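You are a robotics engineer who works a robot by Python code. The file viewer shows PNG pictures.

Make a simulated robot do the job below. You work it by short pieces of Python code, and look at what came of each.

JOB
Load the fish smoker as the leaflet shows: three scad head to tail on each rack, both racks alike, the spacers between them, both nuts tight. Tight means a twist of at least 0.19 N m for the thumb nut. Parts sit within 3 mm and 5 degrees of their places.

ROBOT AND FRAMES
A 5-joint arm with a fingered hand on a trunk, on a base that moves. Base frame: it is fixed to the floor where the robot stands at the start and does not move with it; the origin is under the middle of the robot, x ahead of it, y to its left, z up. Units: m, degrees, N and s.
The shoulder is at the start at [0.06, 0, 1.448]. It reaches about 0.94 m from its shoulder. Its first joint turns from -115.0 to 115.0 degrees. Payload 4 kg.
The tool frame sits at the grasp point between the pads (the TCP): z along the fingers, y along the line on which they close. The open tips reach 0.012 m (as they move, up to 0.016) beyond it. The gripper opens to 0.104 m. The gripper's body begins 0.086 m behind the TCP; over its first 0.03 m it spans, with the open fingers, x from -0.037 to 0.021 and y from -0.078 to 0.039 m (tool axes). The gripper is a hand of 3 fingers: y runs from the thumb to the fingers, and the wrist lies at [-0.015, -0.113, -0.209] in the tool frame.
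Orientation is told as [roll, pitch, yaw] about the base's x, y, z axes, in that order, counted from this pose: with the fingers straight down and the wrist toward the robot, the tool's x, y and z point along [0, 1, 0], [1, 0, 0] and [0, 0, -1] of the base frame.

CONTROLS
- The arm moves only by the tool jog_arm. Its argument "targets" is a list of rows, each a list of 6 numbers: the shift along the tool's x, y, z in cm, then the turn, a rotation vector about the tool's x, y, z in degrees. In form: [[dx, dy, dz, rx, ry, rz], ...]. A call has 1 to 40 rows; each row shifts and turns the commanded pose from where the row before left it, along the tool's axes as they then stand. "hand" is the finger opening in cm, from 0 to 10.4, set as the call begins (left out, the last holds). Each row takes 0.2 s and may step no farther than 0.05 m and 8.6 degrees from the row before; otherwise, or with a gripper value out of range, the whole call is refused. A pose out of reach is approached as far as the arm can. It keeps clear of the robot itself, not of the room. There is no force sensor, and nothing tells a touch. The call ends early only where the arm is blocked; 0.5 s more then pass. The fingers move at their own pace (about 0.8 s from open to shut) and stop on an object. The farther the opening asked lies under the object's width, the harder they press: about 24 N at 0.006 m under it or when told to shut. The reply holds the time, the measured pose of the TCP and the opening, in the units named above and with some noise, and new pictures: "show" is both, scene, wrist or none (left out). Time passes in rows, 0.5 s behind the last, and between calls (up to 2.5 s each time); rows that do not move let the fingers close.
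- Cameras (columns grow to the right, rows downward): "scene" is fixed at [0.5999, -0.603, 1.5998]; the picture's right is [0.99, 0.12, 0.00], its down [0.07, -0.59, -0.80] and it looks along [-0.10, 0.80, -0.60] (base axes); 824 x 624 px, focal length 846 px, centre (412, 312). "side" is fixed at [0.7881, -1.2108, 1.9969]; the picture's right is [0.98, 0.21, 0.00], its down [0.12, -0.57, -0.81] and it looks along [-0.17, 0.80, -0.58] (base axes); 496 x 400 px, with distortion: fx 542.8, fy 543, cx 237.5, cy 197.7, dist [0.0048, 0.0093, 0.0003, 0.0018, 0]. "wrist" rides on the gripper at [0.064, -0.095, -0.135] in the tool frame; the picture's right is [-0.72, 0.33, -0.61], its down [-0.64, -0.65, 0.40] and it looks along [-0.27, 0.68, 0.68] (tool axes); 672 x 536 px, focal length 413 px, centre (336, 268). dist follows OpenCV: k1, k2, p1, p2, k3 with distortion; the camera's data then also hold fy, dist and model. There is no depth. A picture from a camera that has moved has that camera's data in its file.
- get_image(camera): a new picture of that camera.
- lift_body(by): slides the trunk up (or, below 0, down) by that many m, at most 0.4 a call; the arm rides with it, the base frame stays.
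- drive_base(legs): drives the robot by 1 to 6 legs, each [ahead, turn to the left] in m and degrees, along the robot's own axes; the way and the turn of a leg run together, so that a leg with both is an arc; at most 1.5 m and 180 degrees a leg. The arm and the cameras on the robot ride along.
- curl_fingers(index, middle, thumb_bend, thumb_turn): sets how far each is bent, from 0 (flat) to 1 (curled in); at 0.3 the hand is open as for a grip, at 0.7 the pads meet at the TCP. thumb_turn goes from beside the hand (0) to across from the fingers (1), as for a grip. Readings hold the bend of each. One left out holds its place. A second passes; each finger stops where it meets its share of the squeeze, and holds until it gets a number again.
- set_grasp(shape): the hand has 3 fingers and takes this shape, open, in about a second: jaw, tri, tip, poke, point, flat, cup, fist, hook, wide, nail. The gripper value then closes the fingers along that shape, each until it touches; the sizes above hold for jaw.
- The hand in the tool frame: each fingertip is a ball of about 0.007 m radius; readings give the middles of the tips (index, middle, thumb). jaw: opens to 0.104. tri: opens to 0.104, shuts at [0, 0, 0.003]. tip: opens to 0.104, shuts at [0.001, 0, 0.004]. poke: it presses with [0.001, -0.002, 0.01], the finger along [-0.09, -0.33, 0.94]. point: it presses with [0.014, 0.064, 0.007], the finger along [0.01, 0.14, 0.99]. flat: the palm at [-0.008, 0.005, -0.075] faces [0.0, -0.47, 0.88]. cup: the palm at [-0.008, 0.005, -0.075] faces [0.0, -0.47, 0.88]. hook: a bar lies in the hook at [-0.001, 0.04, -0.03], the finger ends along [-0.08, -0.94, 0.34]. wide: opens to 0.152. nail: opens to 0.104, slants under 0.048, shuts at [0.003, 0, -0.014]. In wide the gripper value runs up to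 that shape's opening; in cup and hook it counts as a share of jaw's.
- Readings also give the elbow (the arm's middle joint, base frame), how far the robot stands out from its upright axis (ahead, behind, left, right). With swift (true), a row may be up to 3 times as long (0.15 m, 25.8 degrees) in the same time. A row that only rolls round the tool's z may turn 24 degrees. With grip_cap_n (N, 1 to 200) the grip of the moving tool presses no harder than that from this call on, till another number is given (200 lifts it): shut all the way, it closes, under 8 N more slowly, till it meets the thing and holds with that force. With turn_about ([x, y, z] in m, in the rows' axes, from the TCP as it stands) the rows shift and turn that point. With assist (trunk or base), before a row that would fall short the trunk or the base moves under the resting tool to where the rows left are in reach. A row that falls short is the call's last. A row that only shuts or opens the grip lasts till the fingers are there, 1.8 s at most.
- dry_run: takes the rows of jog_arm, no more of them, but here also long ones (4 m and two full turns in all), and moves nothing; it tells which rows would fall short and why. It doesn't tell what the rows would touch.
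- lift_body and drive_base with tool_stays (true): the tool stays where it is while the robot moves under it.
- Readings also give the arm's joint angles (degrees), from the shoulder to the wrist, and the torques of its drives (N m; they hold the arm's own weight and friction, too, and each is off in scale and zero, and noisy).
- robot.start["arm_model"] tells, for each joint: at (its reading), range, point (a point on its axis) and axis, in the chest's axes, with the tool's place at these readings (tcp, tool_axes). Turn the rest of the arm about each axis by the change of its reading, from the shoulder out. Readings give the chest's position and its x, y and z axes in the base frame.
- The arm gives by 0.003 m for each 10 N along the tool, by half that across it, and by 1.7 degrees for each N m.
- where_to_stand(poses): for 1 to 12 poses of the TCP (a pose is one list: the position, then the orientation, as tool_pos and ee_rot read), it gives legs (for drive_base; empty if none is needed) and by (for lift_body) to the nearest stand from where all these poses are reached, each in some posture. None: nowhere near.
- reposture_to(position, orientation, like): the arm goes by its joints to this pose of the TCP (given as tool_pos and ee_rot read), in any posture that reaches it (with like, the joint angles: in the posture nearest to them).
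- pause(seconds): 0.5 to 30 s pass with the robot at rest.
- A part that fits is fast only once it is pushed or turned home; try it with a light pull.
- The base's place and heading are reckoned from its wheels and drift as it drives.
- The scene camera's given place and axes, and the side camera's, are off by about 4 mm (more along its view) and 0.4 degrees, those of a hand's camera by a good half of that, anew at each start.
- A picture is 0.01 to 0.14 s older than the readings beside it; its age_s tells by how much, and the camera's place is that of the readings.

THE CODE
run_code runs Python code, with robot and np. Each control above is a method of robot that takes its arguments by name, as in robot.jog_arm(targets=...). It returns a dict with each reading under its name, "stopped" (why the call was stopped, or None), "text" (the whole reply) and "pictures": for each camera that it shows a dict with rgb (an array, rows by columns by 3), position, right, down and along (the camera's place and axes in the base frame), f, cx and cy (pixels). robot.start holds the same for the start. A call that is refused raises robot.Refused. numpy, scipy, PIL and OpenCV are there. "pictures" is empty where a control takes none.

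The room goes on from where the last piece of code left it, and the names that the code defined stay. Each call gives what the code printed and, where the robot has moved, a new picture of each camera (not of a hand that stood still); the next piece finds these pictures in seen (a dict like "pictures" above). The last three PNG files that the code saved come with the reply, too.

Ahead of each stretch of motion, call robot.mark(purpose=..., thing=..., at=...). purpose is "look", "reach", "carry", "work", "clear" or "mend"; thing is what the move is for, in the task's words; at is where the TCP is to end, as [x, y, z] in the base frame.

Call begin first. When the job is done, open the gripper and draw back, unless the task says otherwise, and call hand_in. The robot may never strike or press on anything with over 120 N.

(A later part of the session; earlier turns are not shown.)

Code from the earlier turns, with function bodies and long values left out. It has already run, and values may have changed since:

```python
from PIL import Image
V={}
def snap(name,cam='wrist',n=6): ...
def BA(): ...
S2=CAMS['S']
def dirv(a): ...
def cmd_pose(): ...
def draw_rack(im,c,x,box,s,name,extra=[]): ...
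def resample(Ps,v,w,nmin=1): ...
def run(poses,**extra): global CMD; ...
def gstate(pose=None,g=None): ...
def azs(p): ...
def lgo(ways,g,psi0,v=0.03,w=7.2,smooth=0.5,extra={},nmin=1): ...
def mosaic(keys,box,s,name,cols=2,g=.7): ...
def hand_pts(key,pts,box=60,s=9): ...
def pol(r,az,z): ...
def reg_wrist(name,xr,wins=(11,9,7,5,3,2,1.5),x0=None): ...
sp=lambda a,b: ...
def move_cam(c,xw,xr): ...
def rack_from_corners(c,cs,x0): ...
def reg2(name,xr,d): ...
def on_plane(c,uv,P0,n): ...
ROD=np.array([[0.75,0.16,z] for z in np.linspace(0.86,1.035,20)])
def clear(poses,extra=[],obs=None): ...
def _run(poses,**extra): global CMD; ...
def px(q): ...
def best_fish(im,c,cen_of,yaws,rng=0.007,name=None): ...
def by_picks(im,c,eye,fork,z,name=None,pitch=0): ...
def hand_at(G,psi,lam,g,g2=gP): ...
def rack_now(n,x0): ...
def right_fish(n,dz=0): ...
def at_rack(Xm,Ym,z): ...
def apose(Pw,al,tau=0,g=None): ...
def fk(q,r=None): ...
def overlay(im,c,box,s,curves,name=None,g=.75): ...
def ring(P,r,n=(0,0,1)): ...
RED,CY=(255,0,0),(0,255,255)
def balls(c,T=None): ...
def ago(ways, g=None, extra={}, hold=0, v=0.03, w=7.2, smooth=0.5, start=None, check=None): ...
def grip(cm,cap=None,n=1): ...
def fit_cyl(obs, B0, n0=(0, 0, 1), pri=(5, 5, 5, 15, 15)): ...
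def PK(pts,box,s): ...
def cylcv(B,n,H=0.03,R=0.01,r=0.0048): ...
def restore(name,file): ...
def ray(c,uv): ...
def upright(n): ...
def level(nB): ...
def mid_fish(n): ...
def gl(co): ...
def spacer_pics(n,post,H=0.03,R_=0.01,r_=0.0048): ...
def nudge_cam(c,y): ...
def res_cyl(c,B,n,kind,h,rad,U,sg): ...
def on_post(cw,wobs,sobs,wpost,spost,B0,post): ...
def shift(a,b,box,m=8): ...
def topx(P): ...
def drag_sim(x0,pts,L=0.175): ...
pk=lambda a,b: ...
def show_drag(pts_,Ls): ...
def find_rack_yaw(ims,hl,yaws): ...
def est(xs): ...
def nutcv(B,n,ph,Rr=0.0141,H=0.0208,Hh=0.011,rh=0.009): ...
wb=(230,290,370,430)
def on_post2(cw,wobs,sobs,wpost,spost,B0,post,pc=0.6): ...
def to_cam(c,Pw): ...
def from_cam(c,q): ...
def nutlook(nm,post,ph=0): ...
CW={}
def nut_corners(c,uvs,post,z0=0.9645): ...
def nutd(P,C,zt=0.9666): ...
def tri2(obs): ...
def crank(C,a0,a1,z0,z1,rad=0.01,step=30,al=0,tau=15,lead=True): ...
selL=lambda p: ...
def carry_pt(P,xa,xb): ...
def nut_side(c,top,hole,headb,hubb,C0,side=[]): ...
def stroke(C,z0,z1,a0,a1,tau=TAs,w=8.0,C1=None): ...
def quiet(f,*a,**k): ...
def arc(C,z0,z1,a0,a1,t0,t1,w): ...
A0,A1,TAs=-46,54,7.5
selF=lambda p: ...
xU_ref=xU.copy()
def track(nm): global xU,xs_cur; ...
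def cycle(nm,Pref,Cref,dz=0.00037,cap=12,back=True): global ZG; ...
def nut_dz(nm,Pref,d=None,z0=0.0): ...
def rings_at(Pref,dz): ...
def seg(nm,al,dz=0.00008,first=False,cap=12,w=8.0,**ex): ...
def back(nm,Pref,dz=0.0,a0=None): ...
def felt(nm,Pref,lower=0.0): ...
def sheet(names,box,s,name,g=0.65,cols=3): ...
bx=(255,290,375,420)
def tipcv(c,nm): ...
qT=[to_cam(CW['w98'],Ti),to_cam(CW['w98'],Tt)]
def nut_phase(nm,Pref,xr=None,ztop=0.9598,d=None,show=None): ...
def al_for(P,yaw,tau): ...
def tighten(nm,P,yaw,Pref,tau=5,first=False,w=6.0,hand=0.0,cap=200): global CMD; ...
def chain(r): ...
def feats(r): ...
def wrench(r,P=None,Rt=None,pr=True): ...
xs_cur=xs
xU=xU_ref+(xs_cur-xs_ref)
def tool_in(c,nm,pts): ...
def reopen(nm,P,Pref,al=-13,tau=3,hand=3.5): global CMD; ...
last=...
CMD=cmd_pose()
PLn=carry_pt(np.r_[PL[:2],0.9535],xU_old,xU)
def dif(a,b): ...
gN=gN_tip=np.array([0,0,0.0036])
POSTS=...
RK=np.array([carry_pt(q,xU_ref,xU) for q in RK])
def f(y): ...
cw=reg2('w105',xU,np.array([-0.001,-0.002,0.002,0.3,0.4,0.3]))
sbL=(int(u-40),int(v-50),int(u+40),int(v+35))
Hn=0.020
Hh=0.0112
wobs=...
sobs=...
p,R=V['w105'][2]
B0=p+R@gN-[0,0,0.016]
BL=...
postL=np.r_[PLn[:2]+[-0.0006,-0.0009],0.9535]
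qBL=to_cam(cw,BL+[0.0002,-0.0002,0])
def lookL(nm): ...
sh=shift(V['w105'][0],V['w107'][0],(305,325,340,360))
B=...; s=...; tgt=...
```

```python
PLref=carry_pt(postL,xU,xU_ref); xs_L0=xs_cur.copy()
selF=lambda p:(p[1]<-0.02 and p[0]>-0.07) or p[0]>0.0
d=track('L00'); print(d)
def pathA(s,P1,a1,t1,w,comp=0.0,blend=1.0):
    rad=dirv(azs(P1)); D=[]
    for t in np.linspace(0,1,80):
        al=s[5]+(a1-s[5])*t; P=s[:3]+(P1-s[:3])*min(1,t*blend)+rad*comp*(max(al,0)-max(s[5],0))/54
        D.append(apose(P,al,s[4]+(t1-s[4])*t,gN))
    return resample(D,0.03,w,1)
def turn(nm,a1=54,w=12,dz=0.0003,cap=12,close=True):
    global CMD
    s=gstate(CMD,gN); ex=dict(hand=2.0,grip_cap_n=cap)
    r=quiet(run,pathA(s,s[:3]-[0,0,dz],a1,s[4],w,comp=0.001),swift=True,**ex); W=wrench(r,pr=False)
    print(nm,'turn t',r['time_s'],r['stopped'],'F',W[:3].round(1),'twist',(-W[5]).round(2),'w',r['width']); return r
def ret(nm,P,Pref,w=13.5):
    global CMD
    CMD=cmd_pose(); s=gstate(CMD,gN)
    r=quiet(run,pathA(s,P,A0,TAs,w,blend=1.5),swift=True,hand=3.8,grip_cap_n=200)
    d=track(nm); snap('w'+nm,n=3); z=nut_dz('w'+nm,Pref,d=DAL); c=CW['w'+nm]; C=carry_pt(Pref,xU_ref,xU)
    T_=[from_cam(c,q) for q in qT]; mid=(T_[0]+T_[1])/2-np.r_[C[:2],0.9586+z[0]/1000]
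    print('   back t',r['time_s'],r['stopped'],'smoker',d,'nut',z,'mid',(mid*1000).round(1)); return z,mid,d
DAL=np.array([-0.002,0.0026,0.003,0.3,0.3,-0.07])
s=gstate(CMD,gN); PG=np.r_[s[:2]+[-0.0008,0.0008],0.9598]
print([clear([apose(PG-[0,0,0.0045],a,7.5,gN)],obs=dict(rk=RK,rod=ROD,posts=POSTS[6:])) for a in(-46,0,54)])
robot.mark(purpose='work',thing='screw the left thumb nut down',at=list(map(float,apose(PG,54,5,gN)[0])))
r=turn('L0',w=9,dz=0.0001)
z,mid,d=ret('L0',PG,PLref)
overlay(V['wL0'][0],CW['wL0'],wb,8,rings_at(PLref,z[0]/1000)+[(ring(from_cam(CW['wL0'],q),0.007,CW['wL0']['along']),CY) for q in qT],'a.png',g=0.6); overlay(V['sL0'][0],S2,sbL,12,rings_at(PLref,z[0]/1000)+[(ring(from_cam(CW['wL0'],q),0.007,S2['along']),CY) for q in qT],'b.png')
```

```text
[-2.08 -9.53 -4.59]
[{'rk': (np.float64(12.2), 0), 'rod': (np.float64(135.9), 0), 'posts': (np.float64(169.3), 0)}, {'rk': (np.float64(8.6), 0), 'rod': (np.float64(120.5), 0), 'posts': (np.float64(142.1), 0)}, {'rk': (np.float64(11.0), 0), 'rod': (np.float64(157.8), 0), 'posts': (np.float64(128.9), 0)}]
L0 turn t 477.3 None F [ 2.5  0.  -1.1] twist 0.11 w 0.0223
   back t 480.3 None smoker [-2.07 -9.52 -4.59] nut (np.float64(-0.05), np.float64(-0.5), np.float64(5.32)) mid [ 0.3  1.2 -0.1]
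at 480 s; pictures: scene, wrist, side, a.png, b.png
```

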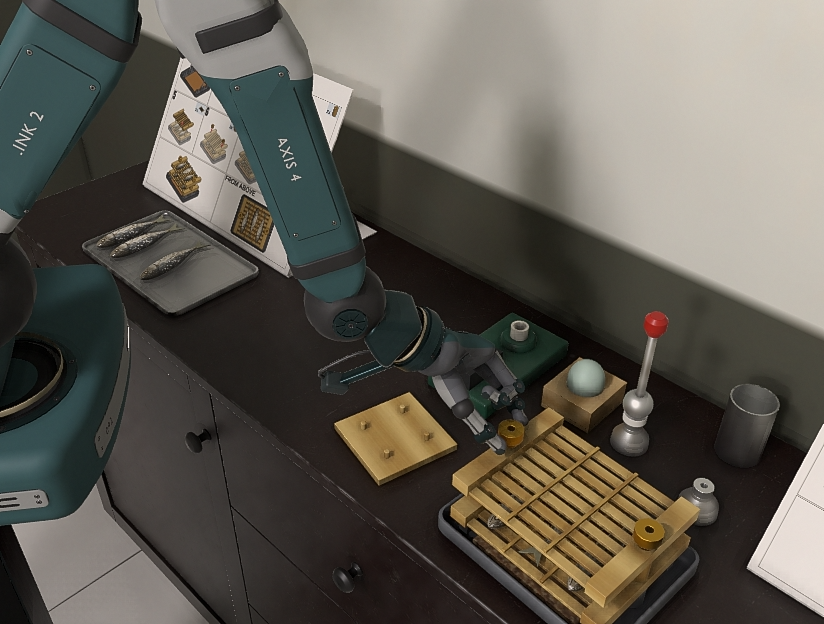

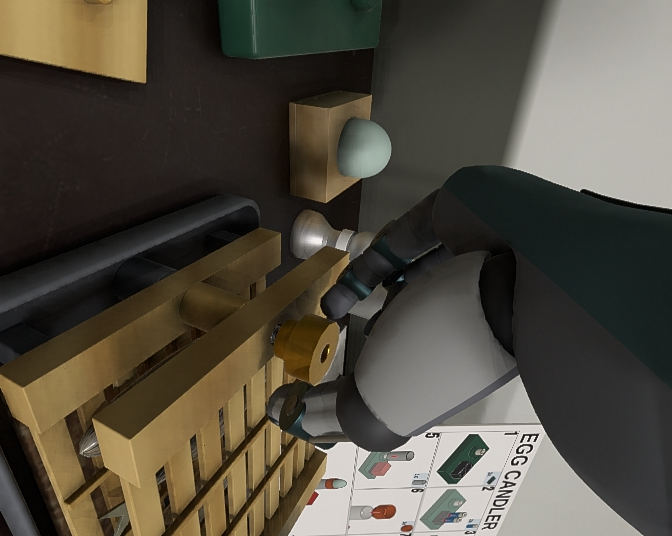

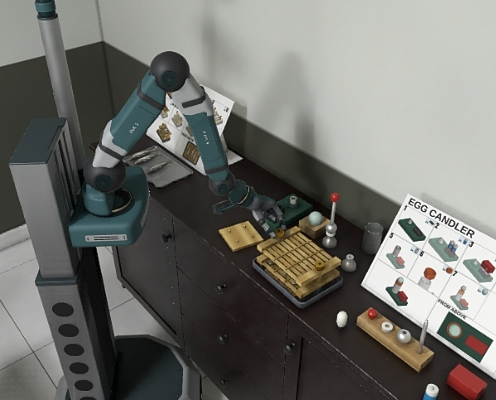

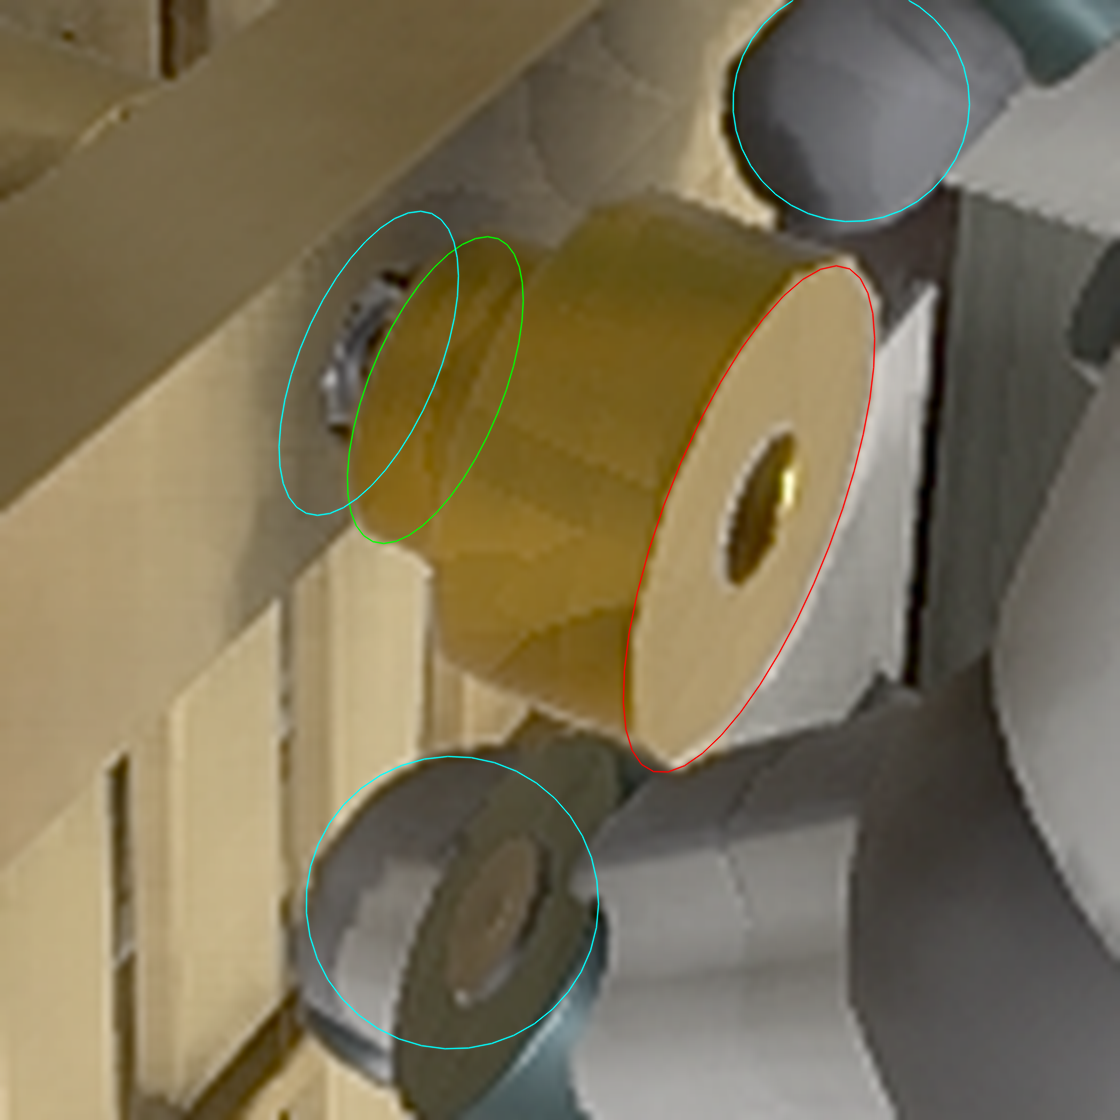

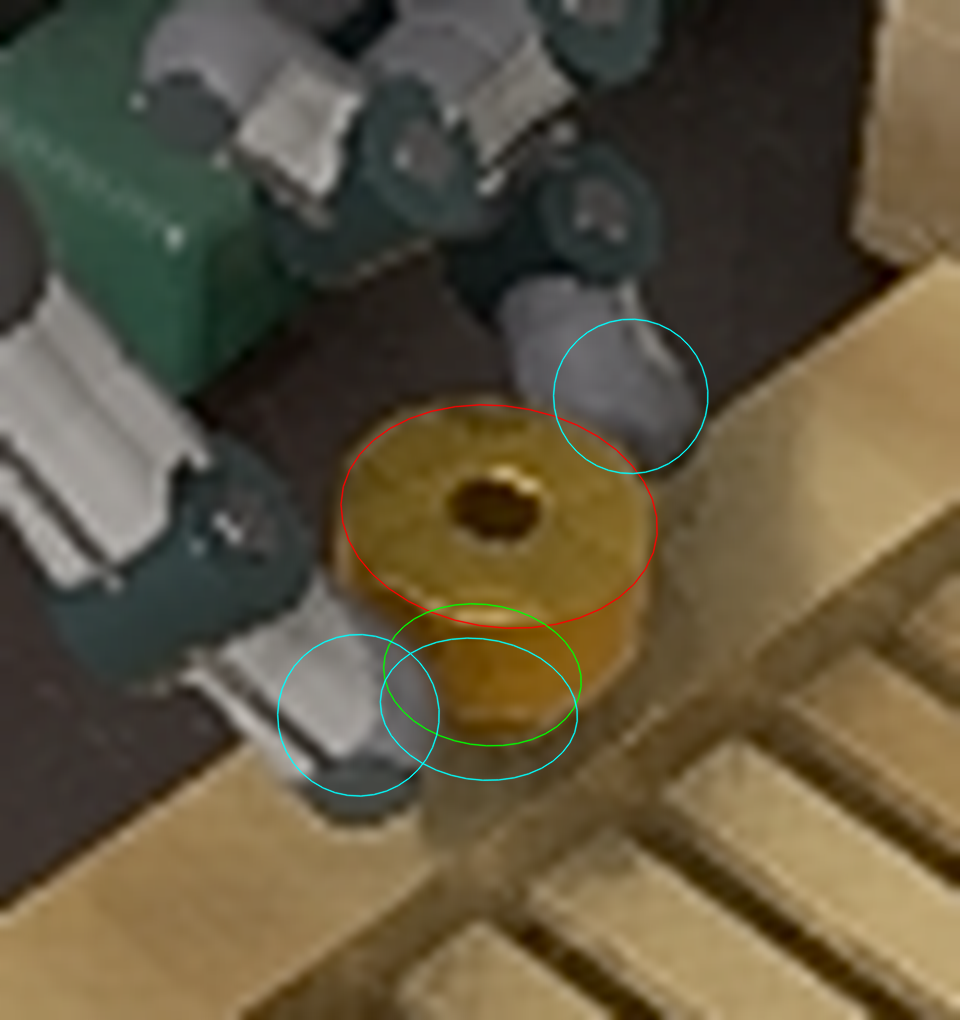

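```python
PLref=PLref+[-0.0001,0.0005,0]; mid=mid-[-0.0001,0.0005,0]; d0=d.copy(); HIST=[]
def cycles(k0,n,zstop=-3.9):
    global PG,mid,z,d
    for k in range(k0,k0+n):
        if z[0]<=zstop: break
        r=turn('L%d'%k)
        if r['stopped']: break
        PG=PG-[0,0,0.00031]-0.5*np.clip(mid-[0,0,-0.0005],-0.002,0.002)
        zp=z[0]; z,mid,d=ret('L%d'%k,PG,PLref); HIST.append((k,z[0]))
        if np.abs(d-d0)[:2].max()>1.2 or np.abs(mid).max()>0.0028 or zp-z[0]<0.08: print('check'); break
    overlay(V['wL%d'%HIST[-1][0]][0],CW['wL%d'%HIST[-1][0]],wb,8,rings_at(PLref,z[0]/1000),'a.png',g=0.6)
cycles(1,5)
```

```text
L1 turn t 483.4 None F [ 3.3 -0.9 -0.6] twist 0.12 w 0.0233
   back t 486.3 None smoker [-2.06 -9.51 -4.6 ] nut (np.float64(-0.35), np.float64(0.0), np.float64(5.21)) mid [ 1.1  0.2 -1.5]
L2 turn t 489.6 None F [ 2.3  0.2 -1.1] twist 0.13 w 0.0218
   back t 492.6 None smoker [-2.06 -9.51 -4.6 ] nut (np.float64(-0.6), np.float64(0.0), np.float64(5.14)) mid [ 1.2 -0.5 -1.2]
L3 turn t 496.0 None F [0.7 0.3 1.5] twist 0.32 w 0.0249
   back t 499.0 None smoker [-2.06 -9.5  -4.6 ] nut (np.float64(-0.75), np.float64(0.0), np.float64(5.33)) mid [-0.5  0.7  0.2]
L4 turn t 502.2 None F [-0.1 -0.2  0.7] twist 0.07 w 0.0217
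   back t 505.4 None smoker [-2.06 -9.5  -4.6 ] nut (np.float64(-1.2), np.float64(0.0), np.float64(5.12)) mid [-0.1 -1.5 -1. ]
L5 turn t 508.7 None F [ 1.5 -0.8  0.3] twist -0.02 w 0.0222
   back t 511.8 None smoker [-2.05 -9.5  -4.6 ] nut (np.float64(-1.45), np.float64(0.0), np.float64(5.12)) mid [ 0.3  0.6 -0.8]
at 512 s; pictures: scene, wrist, side, a.png
```

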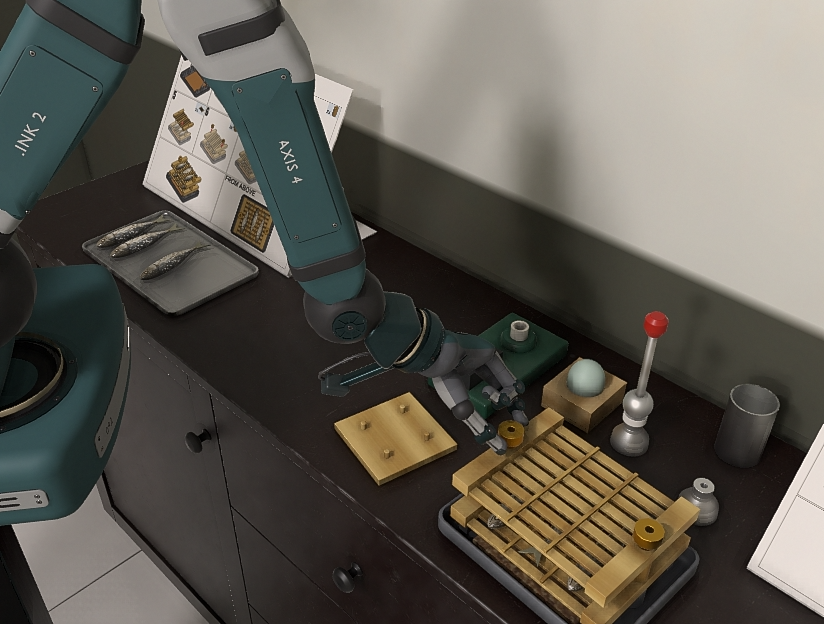

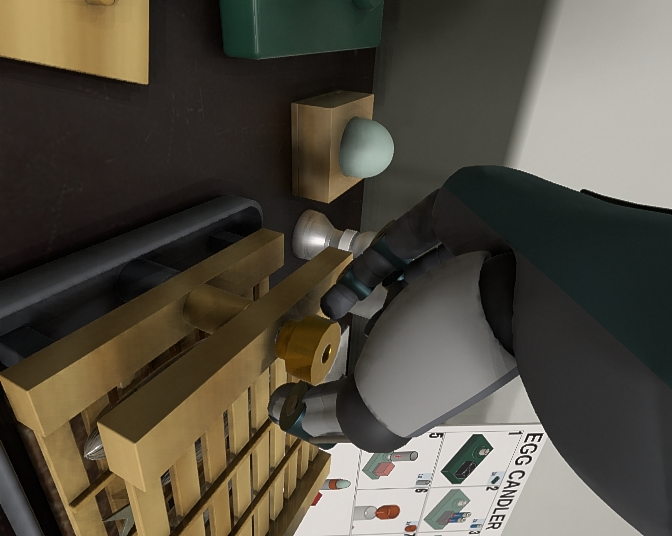

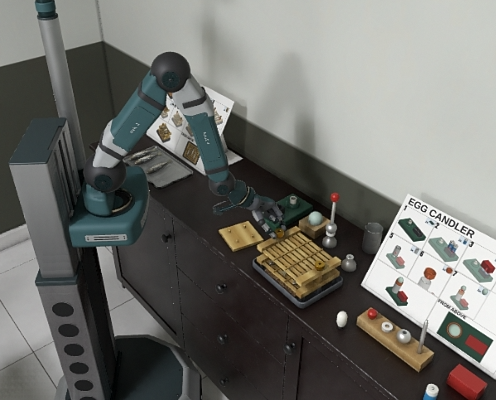

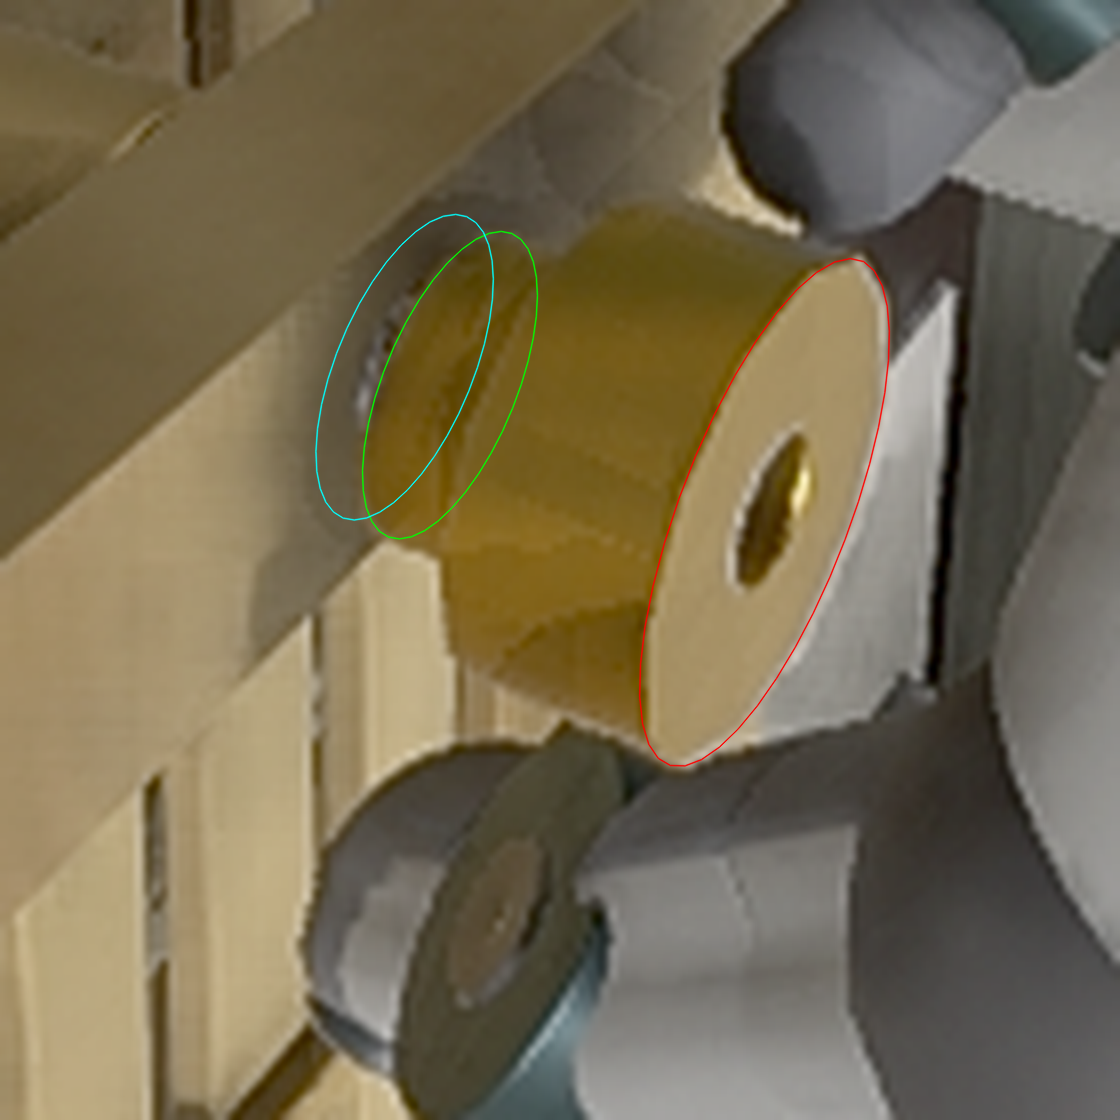

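```python
cycles(6,9,zstop=-3.9); H_=np.array(HIST); print(np.polyfit(H_[:,0],H_[:,1],1), np.polyval(np.polyfit(H_[:,0],H_[:,1],1),H_[-1,0]))
```

```text
L6 turn t 515.1 None F [ 0.4 -2.7 -0.1] twist 0.06 w 0.0247
   back t 518.2 None smoker [-2.05 -9.51 -4.61] nut (np.float64(-1.75), np.float64(0.0), np.float64(5.31)) mid [ 0.1  0.3 -0.8]
L7 turn t 521.5 None F [ 0.3 -0.8  1. ] twist 0.11 w 0.0236
   back t 524.6 None smoker [-2.04 -9.52 -4.61] nut (np.float64(-1.95), np.float64(0.0), np.float64(5.29)) mid [-0.6  0.2 -1.1]
L8 turn t 527.9 None F [0.  0.2 0.2] twist 0.09 w 0.022
   back t 531.0 None smoker [-2.04 -9.51 -4.61] nut (np.float64(-2.35), np.float64(0.0), np.float64(5.22)) mid [-0.7 -0.2  0.2]
L9 turn t 534.2 None F [-2.2  0.7 -1.2] twist 0.07 w 0.0238
   back t 537.2 None smoker [-2.05 -9.51 -4.61] nut (np.float64(-2.6), np.float64(0.25), np.float64(5.32)) mid [ 0.1  0.  -0.7]
L10 turn t 540.4 None F [ 2.  -1.9 -0.5] twist 0.16 w 0.0237
   back t 543.4 None smoker [-2.05 -9.51 -4.61] nut (np.float64(-2.9), np.float64(0.25), np.float64(5.28)) mid [ 0.6  0.7 -1.8]
L11 turn t 546.6 None F [-2.3 -1.1  0.6] twist 0.27 w 0.0229
   back t 549.7 None smoker [-2.06 -9.51 -4.6 ] nut (np.float64(-3.05), np.float64(0.0), np.float64(5.16)) mid [ 0.4 -0.2 -0.5]
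L12 turn t 552.9 None F [ 0.3 -0.1 -0.1] twist 0.01 w 0.0226
   back t 556.0 None smoker [-2.06 -9.51 -4.61] nut (np.float64(-3.35), np.float64(0.0), np.float64(5.32)) mid [-0.1  0.4 -0.2]
L13 turn t 559.2 None F [ 0.3 -4.2  1.1] twist 0.11 w 0.0239
   back t 562.2 None smoker [-2.06 -9.52 -4.61] nut (np.float64(-3.6), np.float64(0.0), np.float64(5.24)) mid [0.4 0.1 0.3]
L14 turn t 565.4 None F [-0.4 -4.6 -0. ] twist 0.12 w 0.0259
   back t 568.3 None smoker [-2.06 -9.53 -4.61] nut (np.float64(-3.85), np.float64(0.0), np.float64(5.25)) mid [0.1 0.3 0.2]
[-0.2748 -0.0637] -3.911428571428572
at 568 s; pictures: scene, wrist, side, a.png
```

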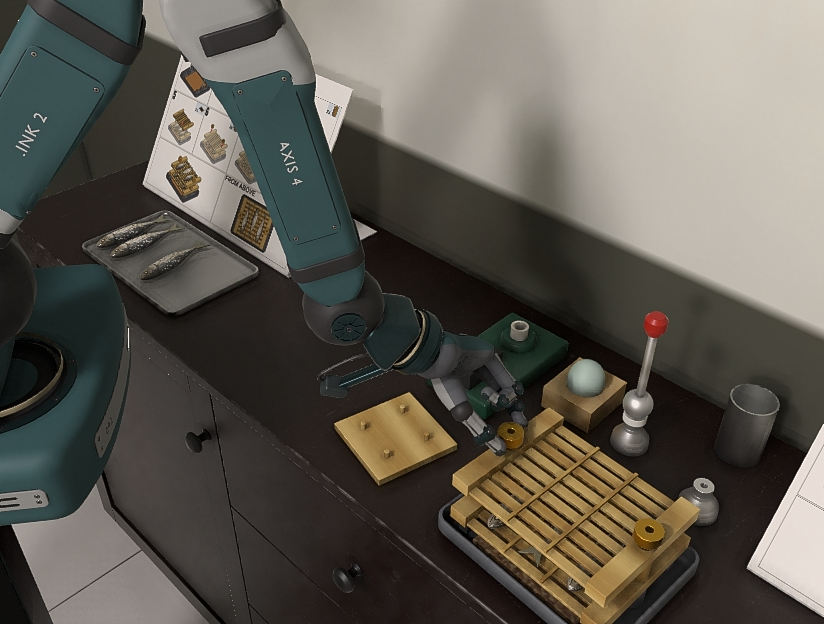

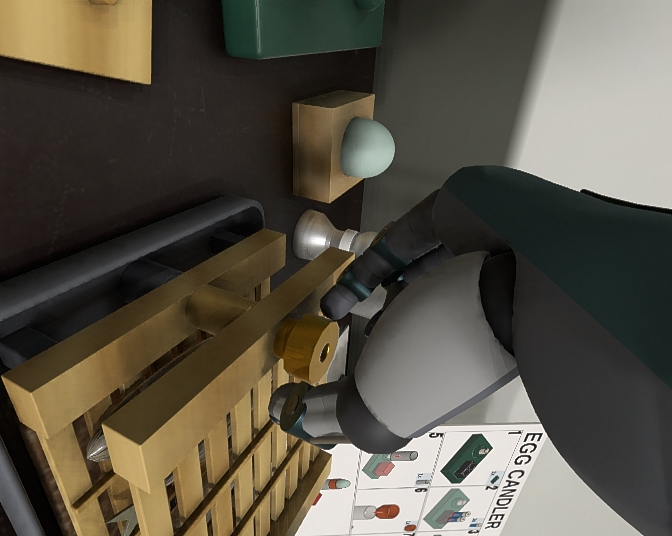

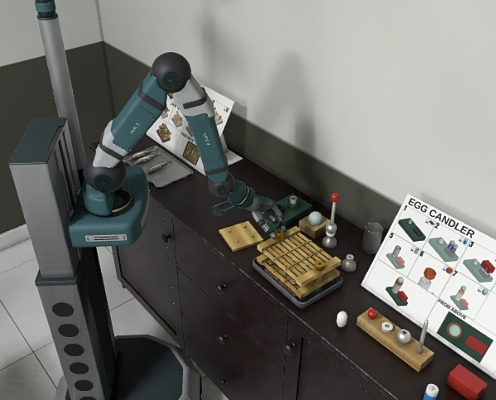

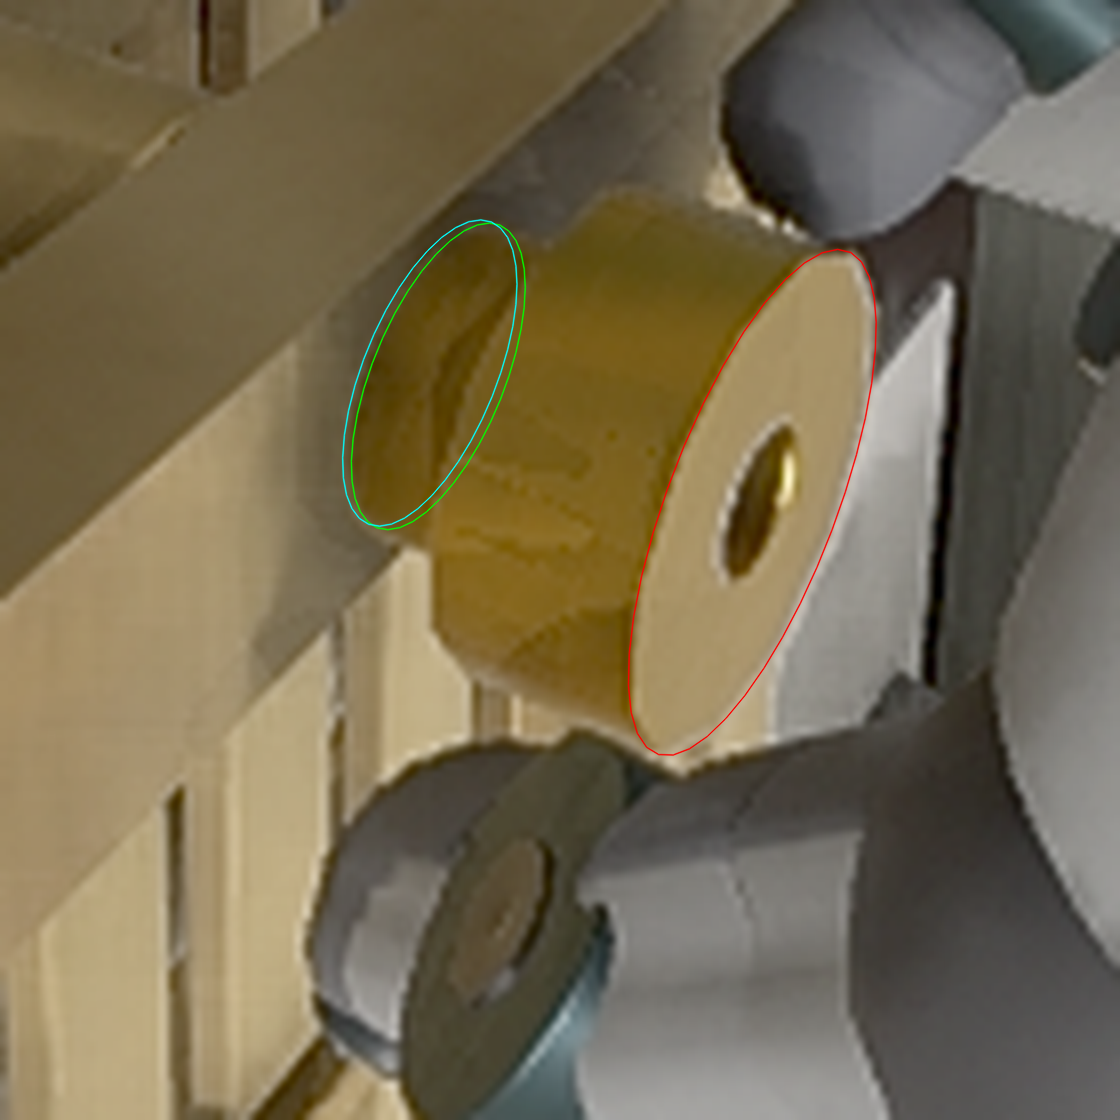

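```python
cycles(15,1,zstop=-4.0)
def DLf(al): return np.array([np.interp(al,[-46,15,54],v) for v in np.array([DAL,[-0.0018,-0.002,0.002,0.23,0,0.06],[-0.002,-0.003,0.001,0.3,0.2,0.2]]).T])
def phaseL(nm,ztop=0.9598):
    o=nut_phase('w'+nm,PLref,ztop=ztop,d=DLf(gstate(V['w'+nm][2],gN)[5])); return o
def part(nm,a1,cap=10):
    r=turn(nm,a1=a1,w=8,dz=0.0001,cap=cap); d=track(nm); snap('w'+nm,n=3); o=phaseL(nm); y=gstate(None,gN)[3]
    print('    yaw',y.round(1),'smoker',d,{k:v for k,v in o.items() if k!='cv'},'ph-yaw',round((o['ph']-y)%30,1)); return o,y,d
o0=phaseL('L15',ztop=0.96); y0=gstate(None,gN)[3]; print('start',y0,o0['ph'],round((o0['ph']-y0)%30,1)); ims=[overlay(V['wL15'][0],CW['wL15'],bx,3.2,o0['cv'],g=0.65)]
lag0=None
for i,a in enumerate((-10,14)):
    o,y,d=part('L16_%d'%i,a); ims.append(overlay(V['wL16_%d'%i][0],CW['wL16_%d'%i],bx,3.2,o['cv'],g=0.65))
    if np.abs(d-d0)[:2].max()>0.5 or np.hypot(*o['mid'][:2])>3.2: break
Image.fromarray(np.hstack(ims)).save('b.png')
```

```text
L15 turn t 571.7 None F [-3.3 -1.8  0.3] twist 0.1 w 0.0236
   back t 574.7 None smoker [-2.06 -9.54 -4.6 ] nut (np.float64(-4.35), np.float64(0.25), np.float64(5.31)) mid [-0.3 -1.3 -1.9]
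start 66.0 11.9 5.9
L16_0 turn t 576.7 None F [-1.8 -1.7 -0. ] twist -0.01 w 0.022
    yaw 30.2 smoker [-2.07 -9.54 -4.61] {'ph': np.float64(4.6), 'off': [0.4, 0.4, 0.2], 'sc': np.float64(6.97), 'mid': [-1.0, -0.1, -0.8]} ph-yaw 4.4
L16_1 turn t 578.6 None F [-2.8 -4.   2.1] twist 0.1 w 0.0235
    yaw -10.0 smoker [-2.08 -9.55 -4.6 ] {'ph': np.float64(18.9), 'off': [0.3, -0.2, -0.2], 'sc': np.float64(7.07), 'mid': [-0.2, -0.1, -0.9]} ph-yaw 28.9
at 579 s; pictures: scene, wrist, side, a.png, b.png
```

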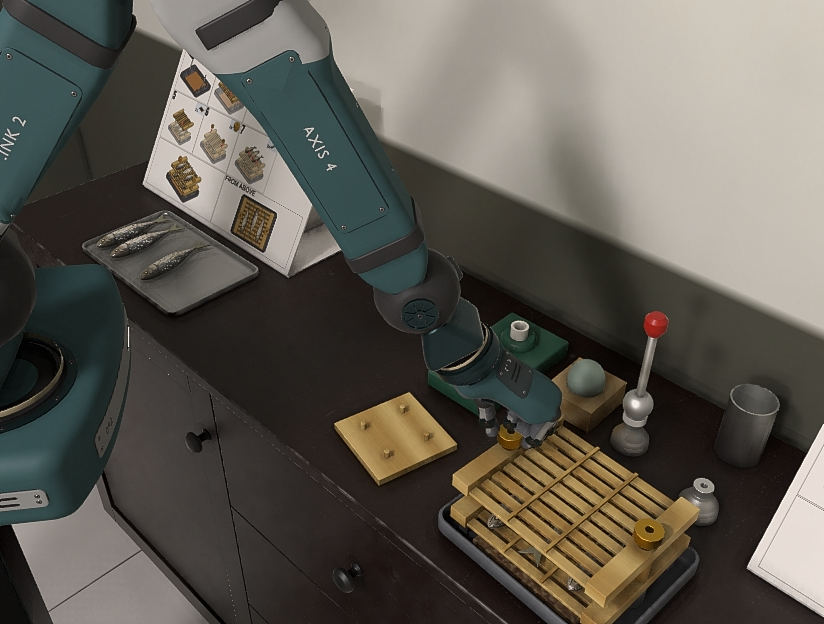

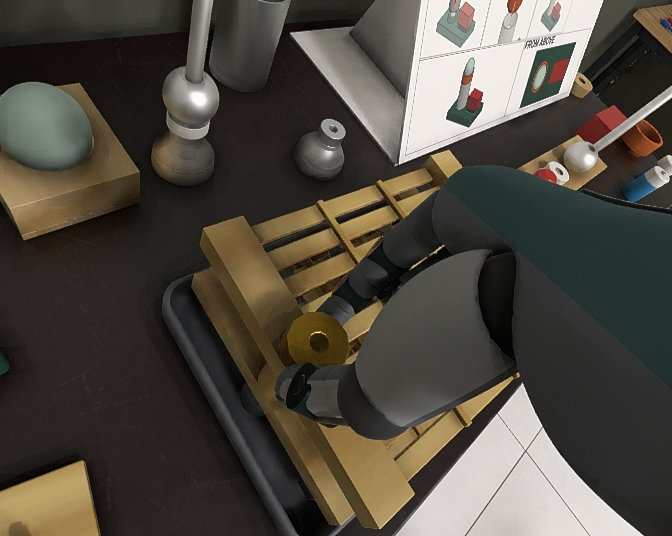

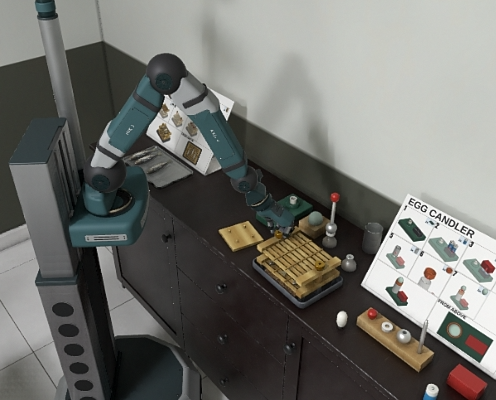

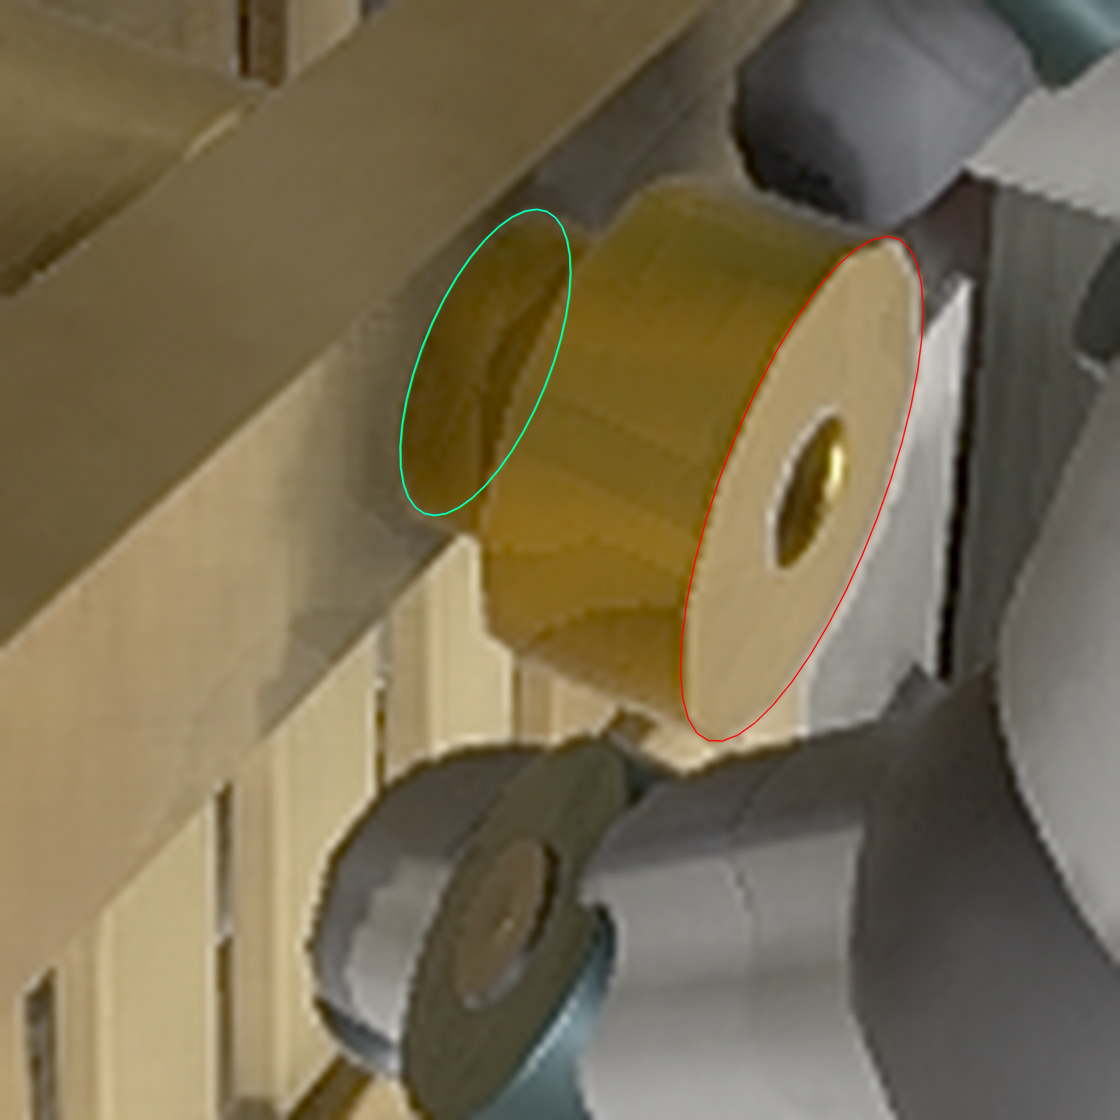

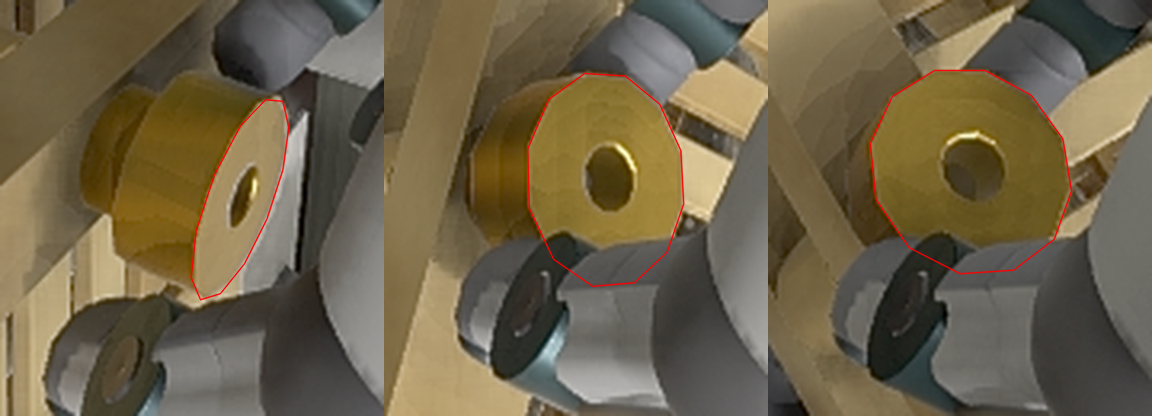

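```python
for k in('wL15','wL16_0','wL16_1'): print(k,V[k][3]['fingertips'])
ims=[]
for i,a in((2,28),(3,54)):
    o,y,d=part('L16_%d'%i,a); T_=np.array(last['fingertips']); print('    defl',((T_[0,0]-T_[2,0])*1000).round(1)); ims.append(overlay(V['wL16_%d'%i][0],CW['wL16_%d'%i],bx,4,o['cv'],g=0.65))
    if np.abs(d-d0)[:2].max()>0.5 or np.hypot(*o['mid'][:2])>2.8 or T_[0,0]-T_[2,0]>0.004: break
Image.fromarray(np.hstack(ims)).save('b.png')
```

```text
wL15 [[-0.0001, 0.0259, 0.0038], [-0.0094, -0.004, -0.0482], [-0.0002, -0.0273, 0.0032]]
wL16_0 [[0.0007, 0.0189, 0.004], [-0.0072, -0.0034, -0.0574], [0.0004, -0.0191, 0.003]]
wL16_1 [[-0.0002, 0.0181, 0.0038], [-0.0085, -0.0032, -0.0591], [0.0005, -0.0189, 0.0027]]
L16_2 turn t 579.6 None F [-2.  -3.   0.9] twist 0.07 w 0.0223
    yaw -26.3 smoker [-2.07 -9.55 -4.6 ] {'ph': np.float64(5.8), 'off': [0.4, 0.5, 0.1], 'sc': np.float64(8.03), 'mid': [-0.1, 0.1, -0.1]} ph-yaw 2.1
    defl 0.3
L16_3 turn t 581.1 None F [ 0.2  0.2 -0.5] twist 0.24 w 0.0232
    yaw -40.4 smoker [-2.08 -9.55 -4.6 ] {'ph': np.float64(24.3), 'off': [0.2, 0.1, 0.1], 'sc': np.float64(9.18), 'mid': [1.0, -0.2, -0.6]} ph-yaw 4.7
    defl 2.5
at 581 s; pictures: scene, wrist, side, b.png
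```

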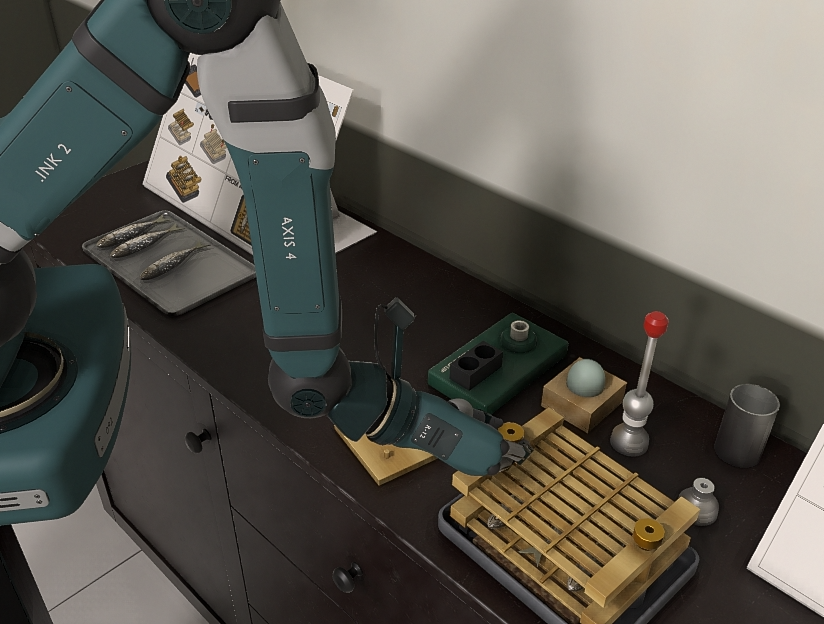

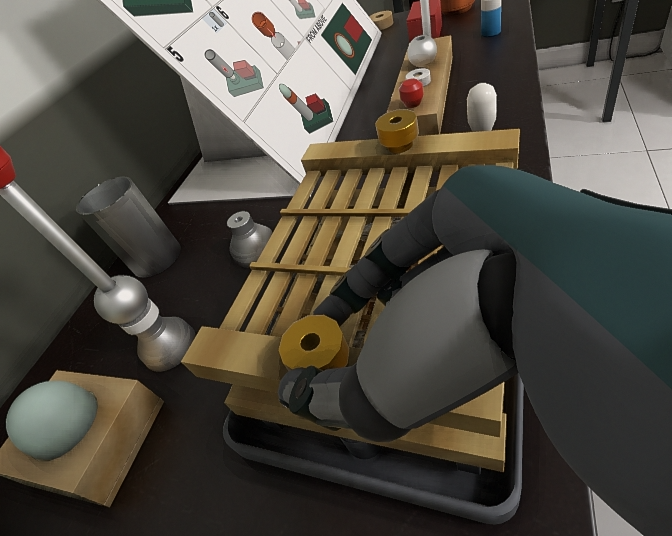

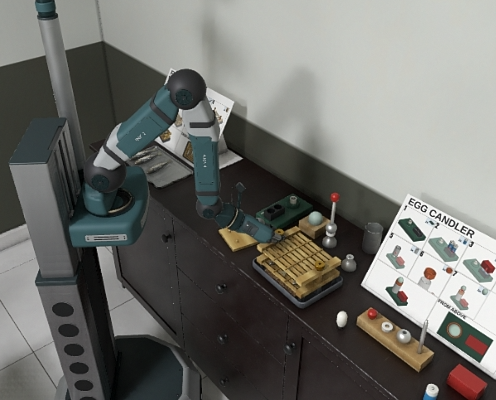

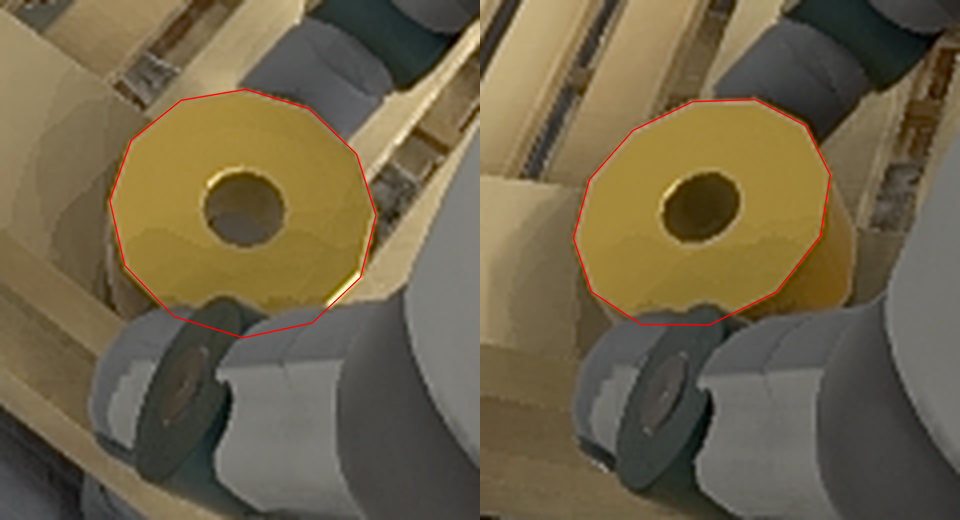

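```python
PG=PG-[0,0,0.0001]-0.4*np.clip(mid-[0,0,-0.0005],-0.002,0.002)
z,mid,d=ret('L16',PG,PLref); o=phaseL('L16'); y=gstate(None,gN)[3]; print(o['ph'],y); ims=[]
for i,a in enumerate((-24,-10,2,14,34)):
    op,yp=o,y
    o,y,d=part('L17_%d'%i,a); T_=np.array(last['fingertips']); moved=(op['ph']-o['ph']+4)%30-4; lag=(yp-y)-moved; print('    defl',((T_[0,0]-T_[2,0])*1000).round(1),'moved',round(moved,1),'lag',round(lag,1)); ims.append(overlay(V['wL17_%d'%i][0],CW['wL17_%d'%i],bx,3,o['cv'],g=0.65))
    if np.abs(d-d0)[:2].max()>0.5 or np.hypot(*o['mid'][:2])>2.6 or T_[0,0]-T_[2,0]>0.004 or (lag>6.5 and i>0) or lag>11: break
Image.fromarray(np.hstack(ims)).save('b.png')
```

```text
back t 584.2 None smoker [-2.07 -9.54 -4.62] nut (np.float64(-4.45), np.float64(0.0), np.float64(5.45)) mid [-0.2  0.2 -0. ]
25.3 65.9
L17_0 turn t 585.4 None F [-0.2  1.8  1. ] twist -0.11 w 0.026
    yaw 49.6 smoker [-2.08 -9.55 -4.61] {'ph': np.float64(20.5), 'off': [0.4, 1.0, -1.2], 'sc': np.float64(7.32), 'mid': [-0.1, -0.4, -0.2]} ph-yaw 0.9
    defl 0.6 moved 4.8 lag 11.5
at 585 s; pictures: scene, wrist, side, b.png
```

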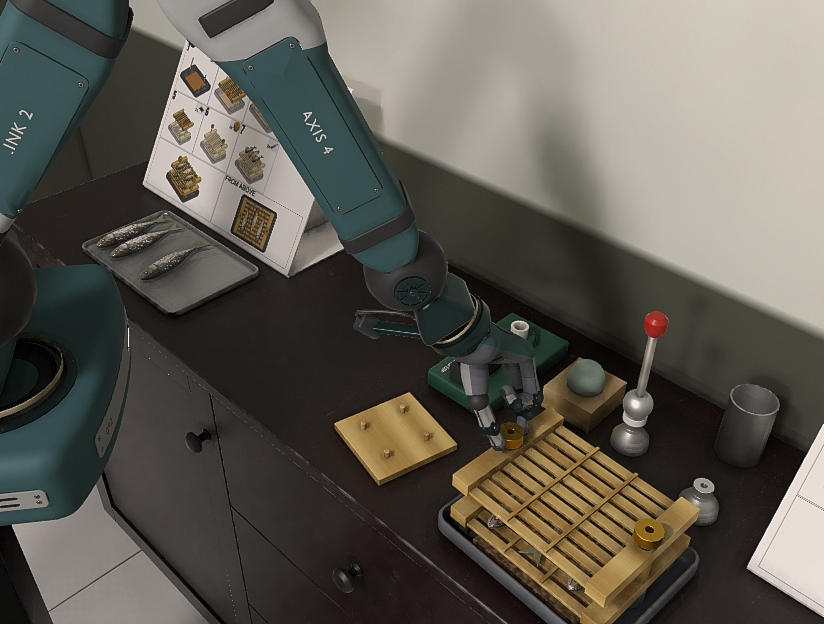

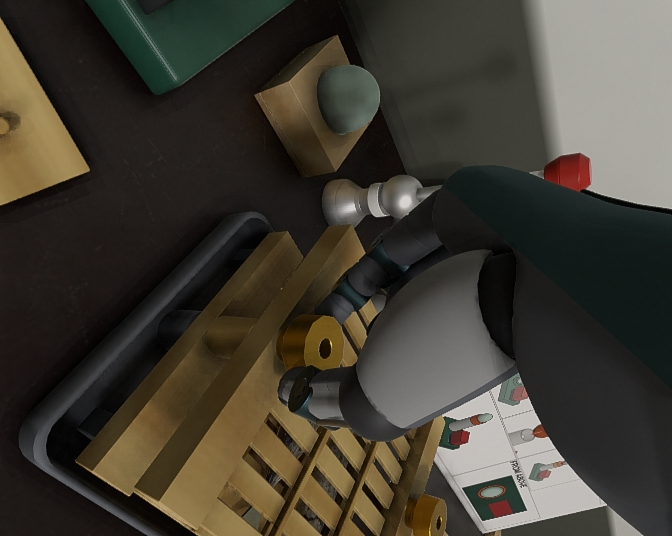

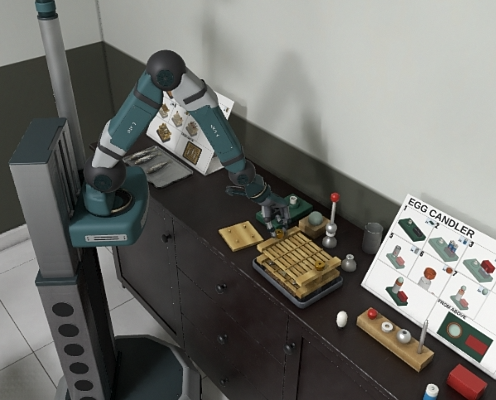

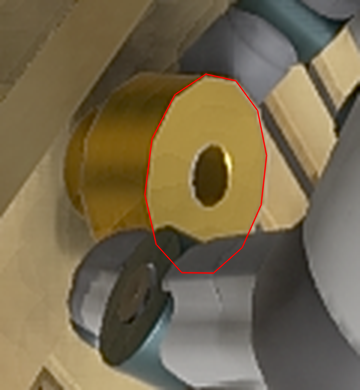

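```python
ims=[]
for i,a in enumerate((-10,2,14,34),1):
    op,yp=o,y
    o,y,d=part('L17_%d'%i,a); T_=np.array(last['fingertips']); moved=(op['ph']-o['ph']+4)%30-4; lag=(yp-y)-moved; print('    defl',((T_[0,0]-T_[2,0])*1000).round(1),'moved',round(moved,1),'lag',round(lag,1)); ims.append(overlay(V['wL17_%d'%i][0],CW['wL17_%d'%i],bx,3,o['cv'],g=0.65))
    if np.abs(d-d0)[:2].max()>0.5 or np.hypot(*o['mid'][:2])>2.6 or T_[0,0]-T_[2,0]>0.004 or lag>6.5: break
Image.fromarray(np.hstack(ims)).save('b.png')
```

```text
L17_1 turn t 586.6 None F [1.1 1.8 1.3] twist 0.0 w 0.0253
    yaw 30.3 smoker [-2.07 -9.55 -4.6 ] {'ph': np.float64(1.4), 'off': [0.4, 0.4, -0.1], 'sc': np.float64(6.93), 'mid': [-0.7, 0.7, -0.3]} ph-yaw 1.1
    defl 1.8 moved 19.1 lag 0.2
L17_2 turn t 587.8 None F [ 0.3 -0.4  1. ] twist 0.04 w 0.0259
    yaw 9.7 smoker [-2.08 -9.5  -4.58] {'ph': np.float64(13.0), 'off': [0.5, 0.2, 0.2], 'sc': np.float64(5.24), 'mid': [-0.3, 0.6, -0.9]} ph-yaw 3.3
    defl -0.3 moved 18.4 lag 2.2
L17_3 turn t 589.0 None F [ 1.2 -2.9  3.3] twist 0.02 w 0.0259
    yaw -10.0 smoker [-2.09 -9.53 -4.59] {'ph': np.float64(22.7), 'off': [0.0, -0.2, 0.2], 'sc': np.float64(6.88), 'mid': [0.1, 0.4, -0.1]} ph-yaw 2.7
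    defl -0.3 moved 20.3 lag -0.6
L17_4 turn t 590.3 None F [ 0.8 -2.   0.7] twist 0.18 w 0.026
    yaw -31.0 smoker [-2.11 -9.55 -4.58] {'ph': np.float64(6.9), 'off': [0.5, 0.5, 0.1], 'sc': np.float64(8.14), 'mid': [0.4, 0.4, 0.6]} ph-yaw 7.9
    defl 0.6 moved 15.8 lag 5.2
at 590 s; pictures: scene, wrist, side, b.png
```

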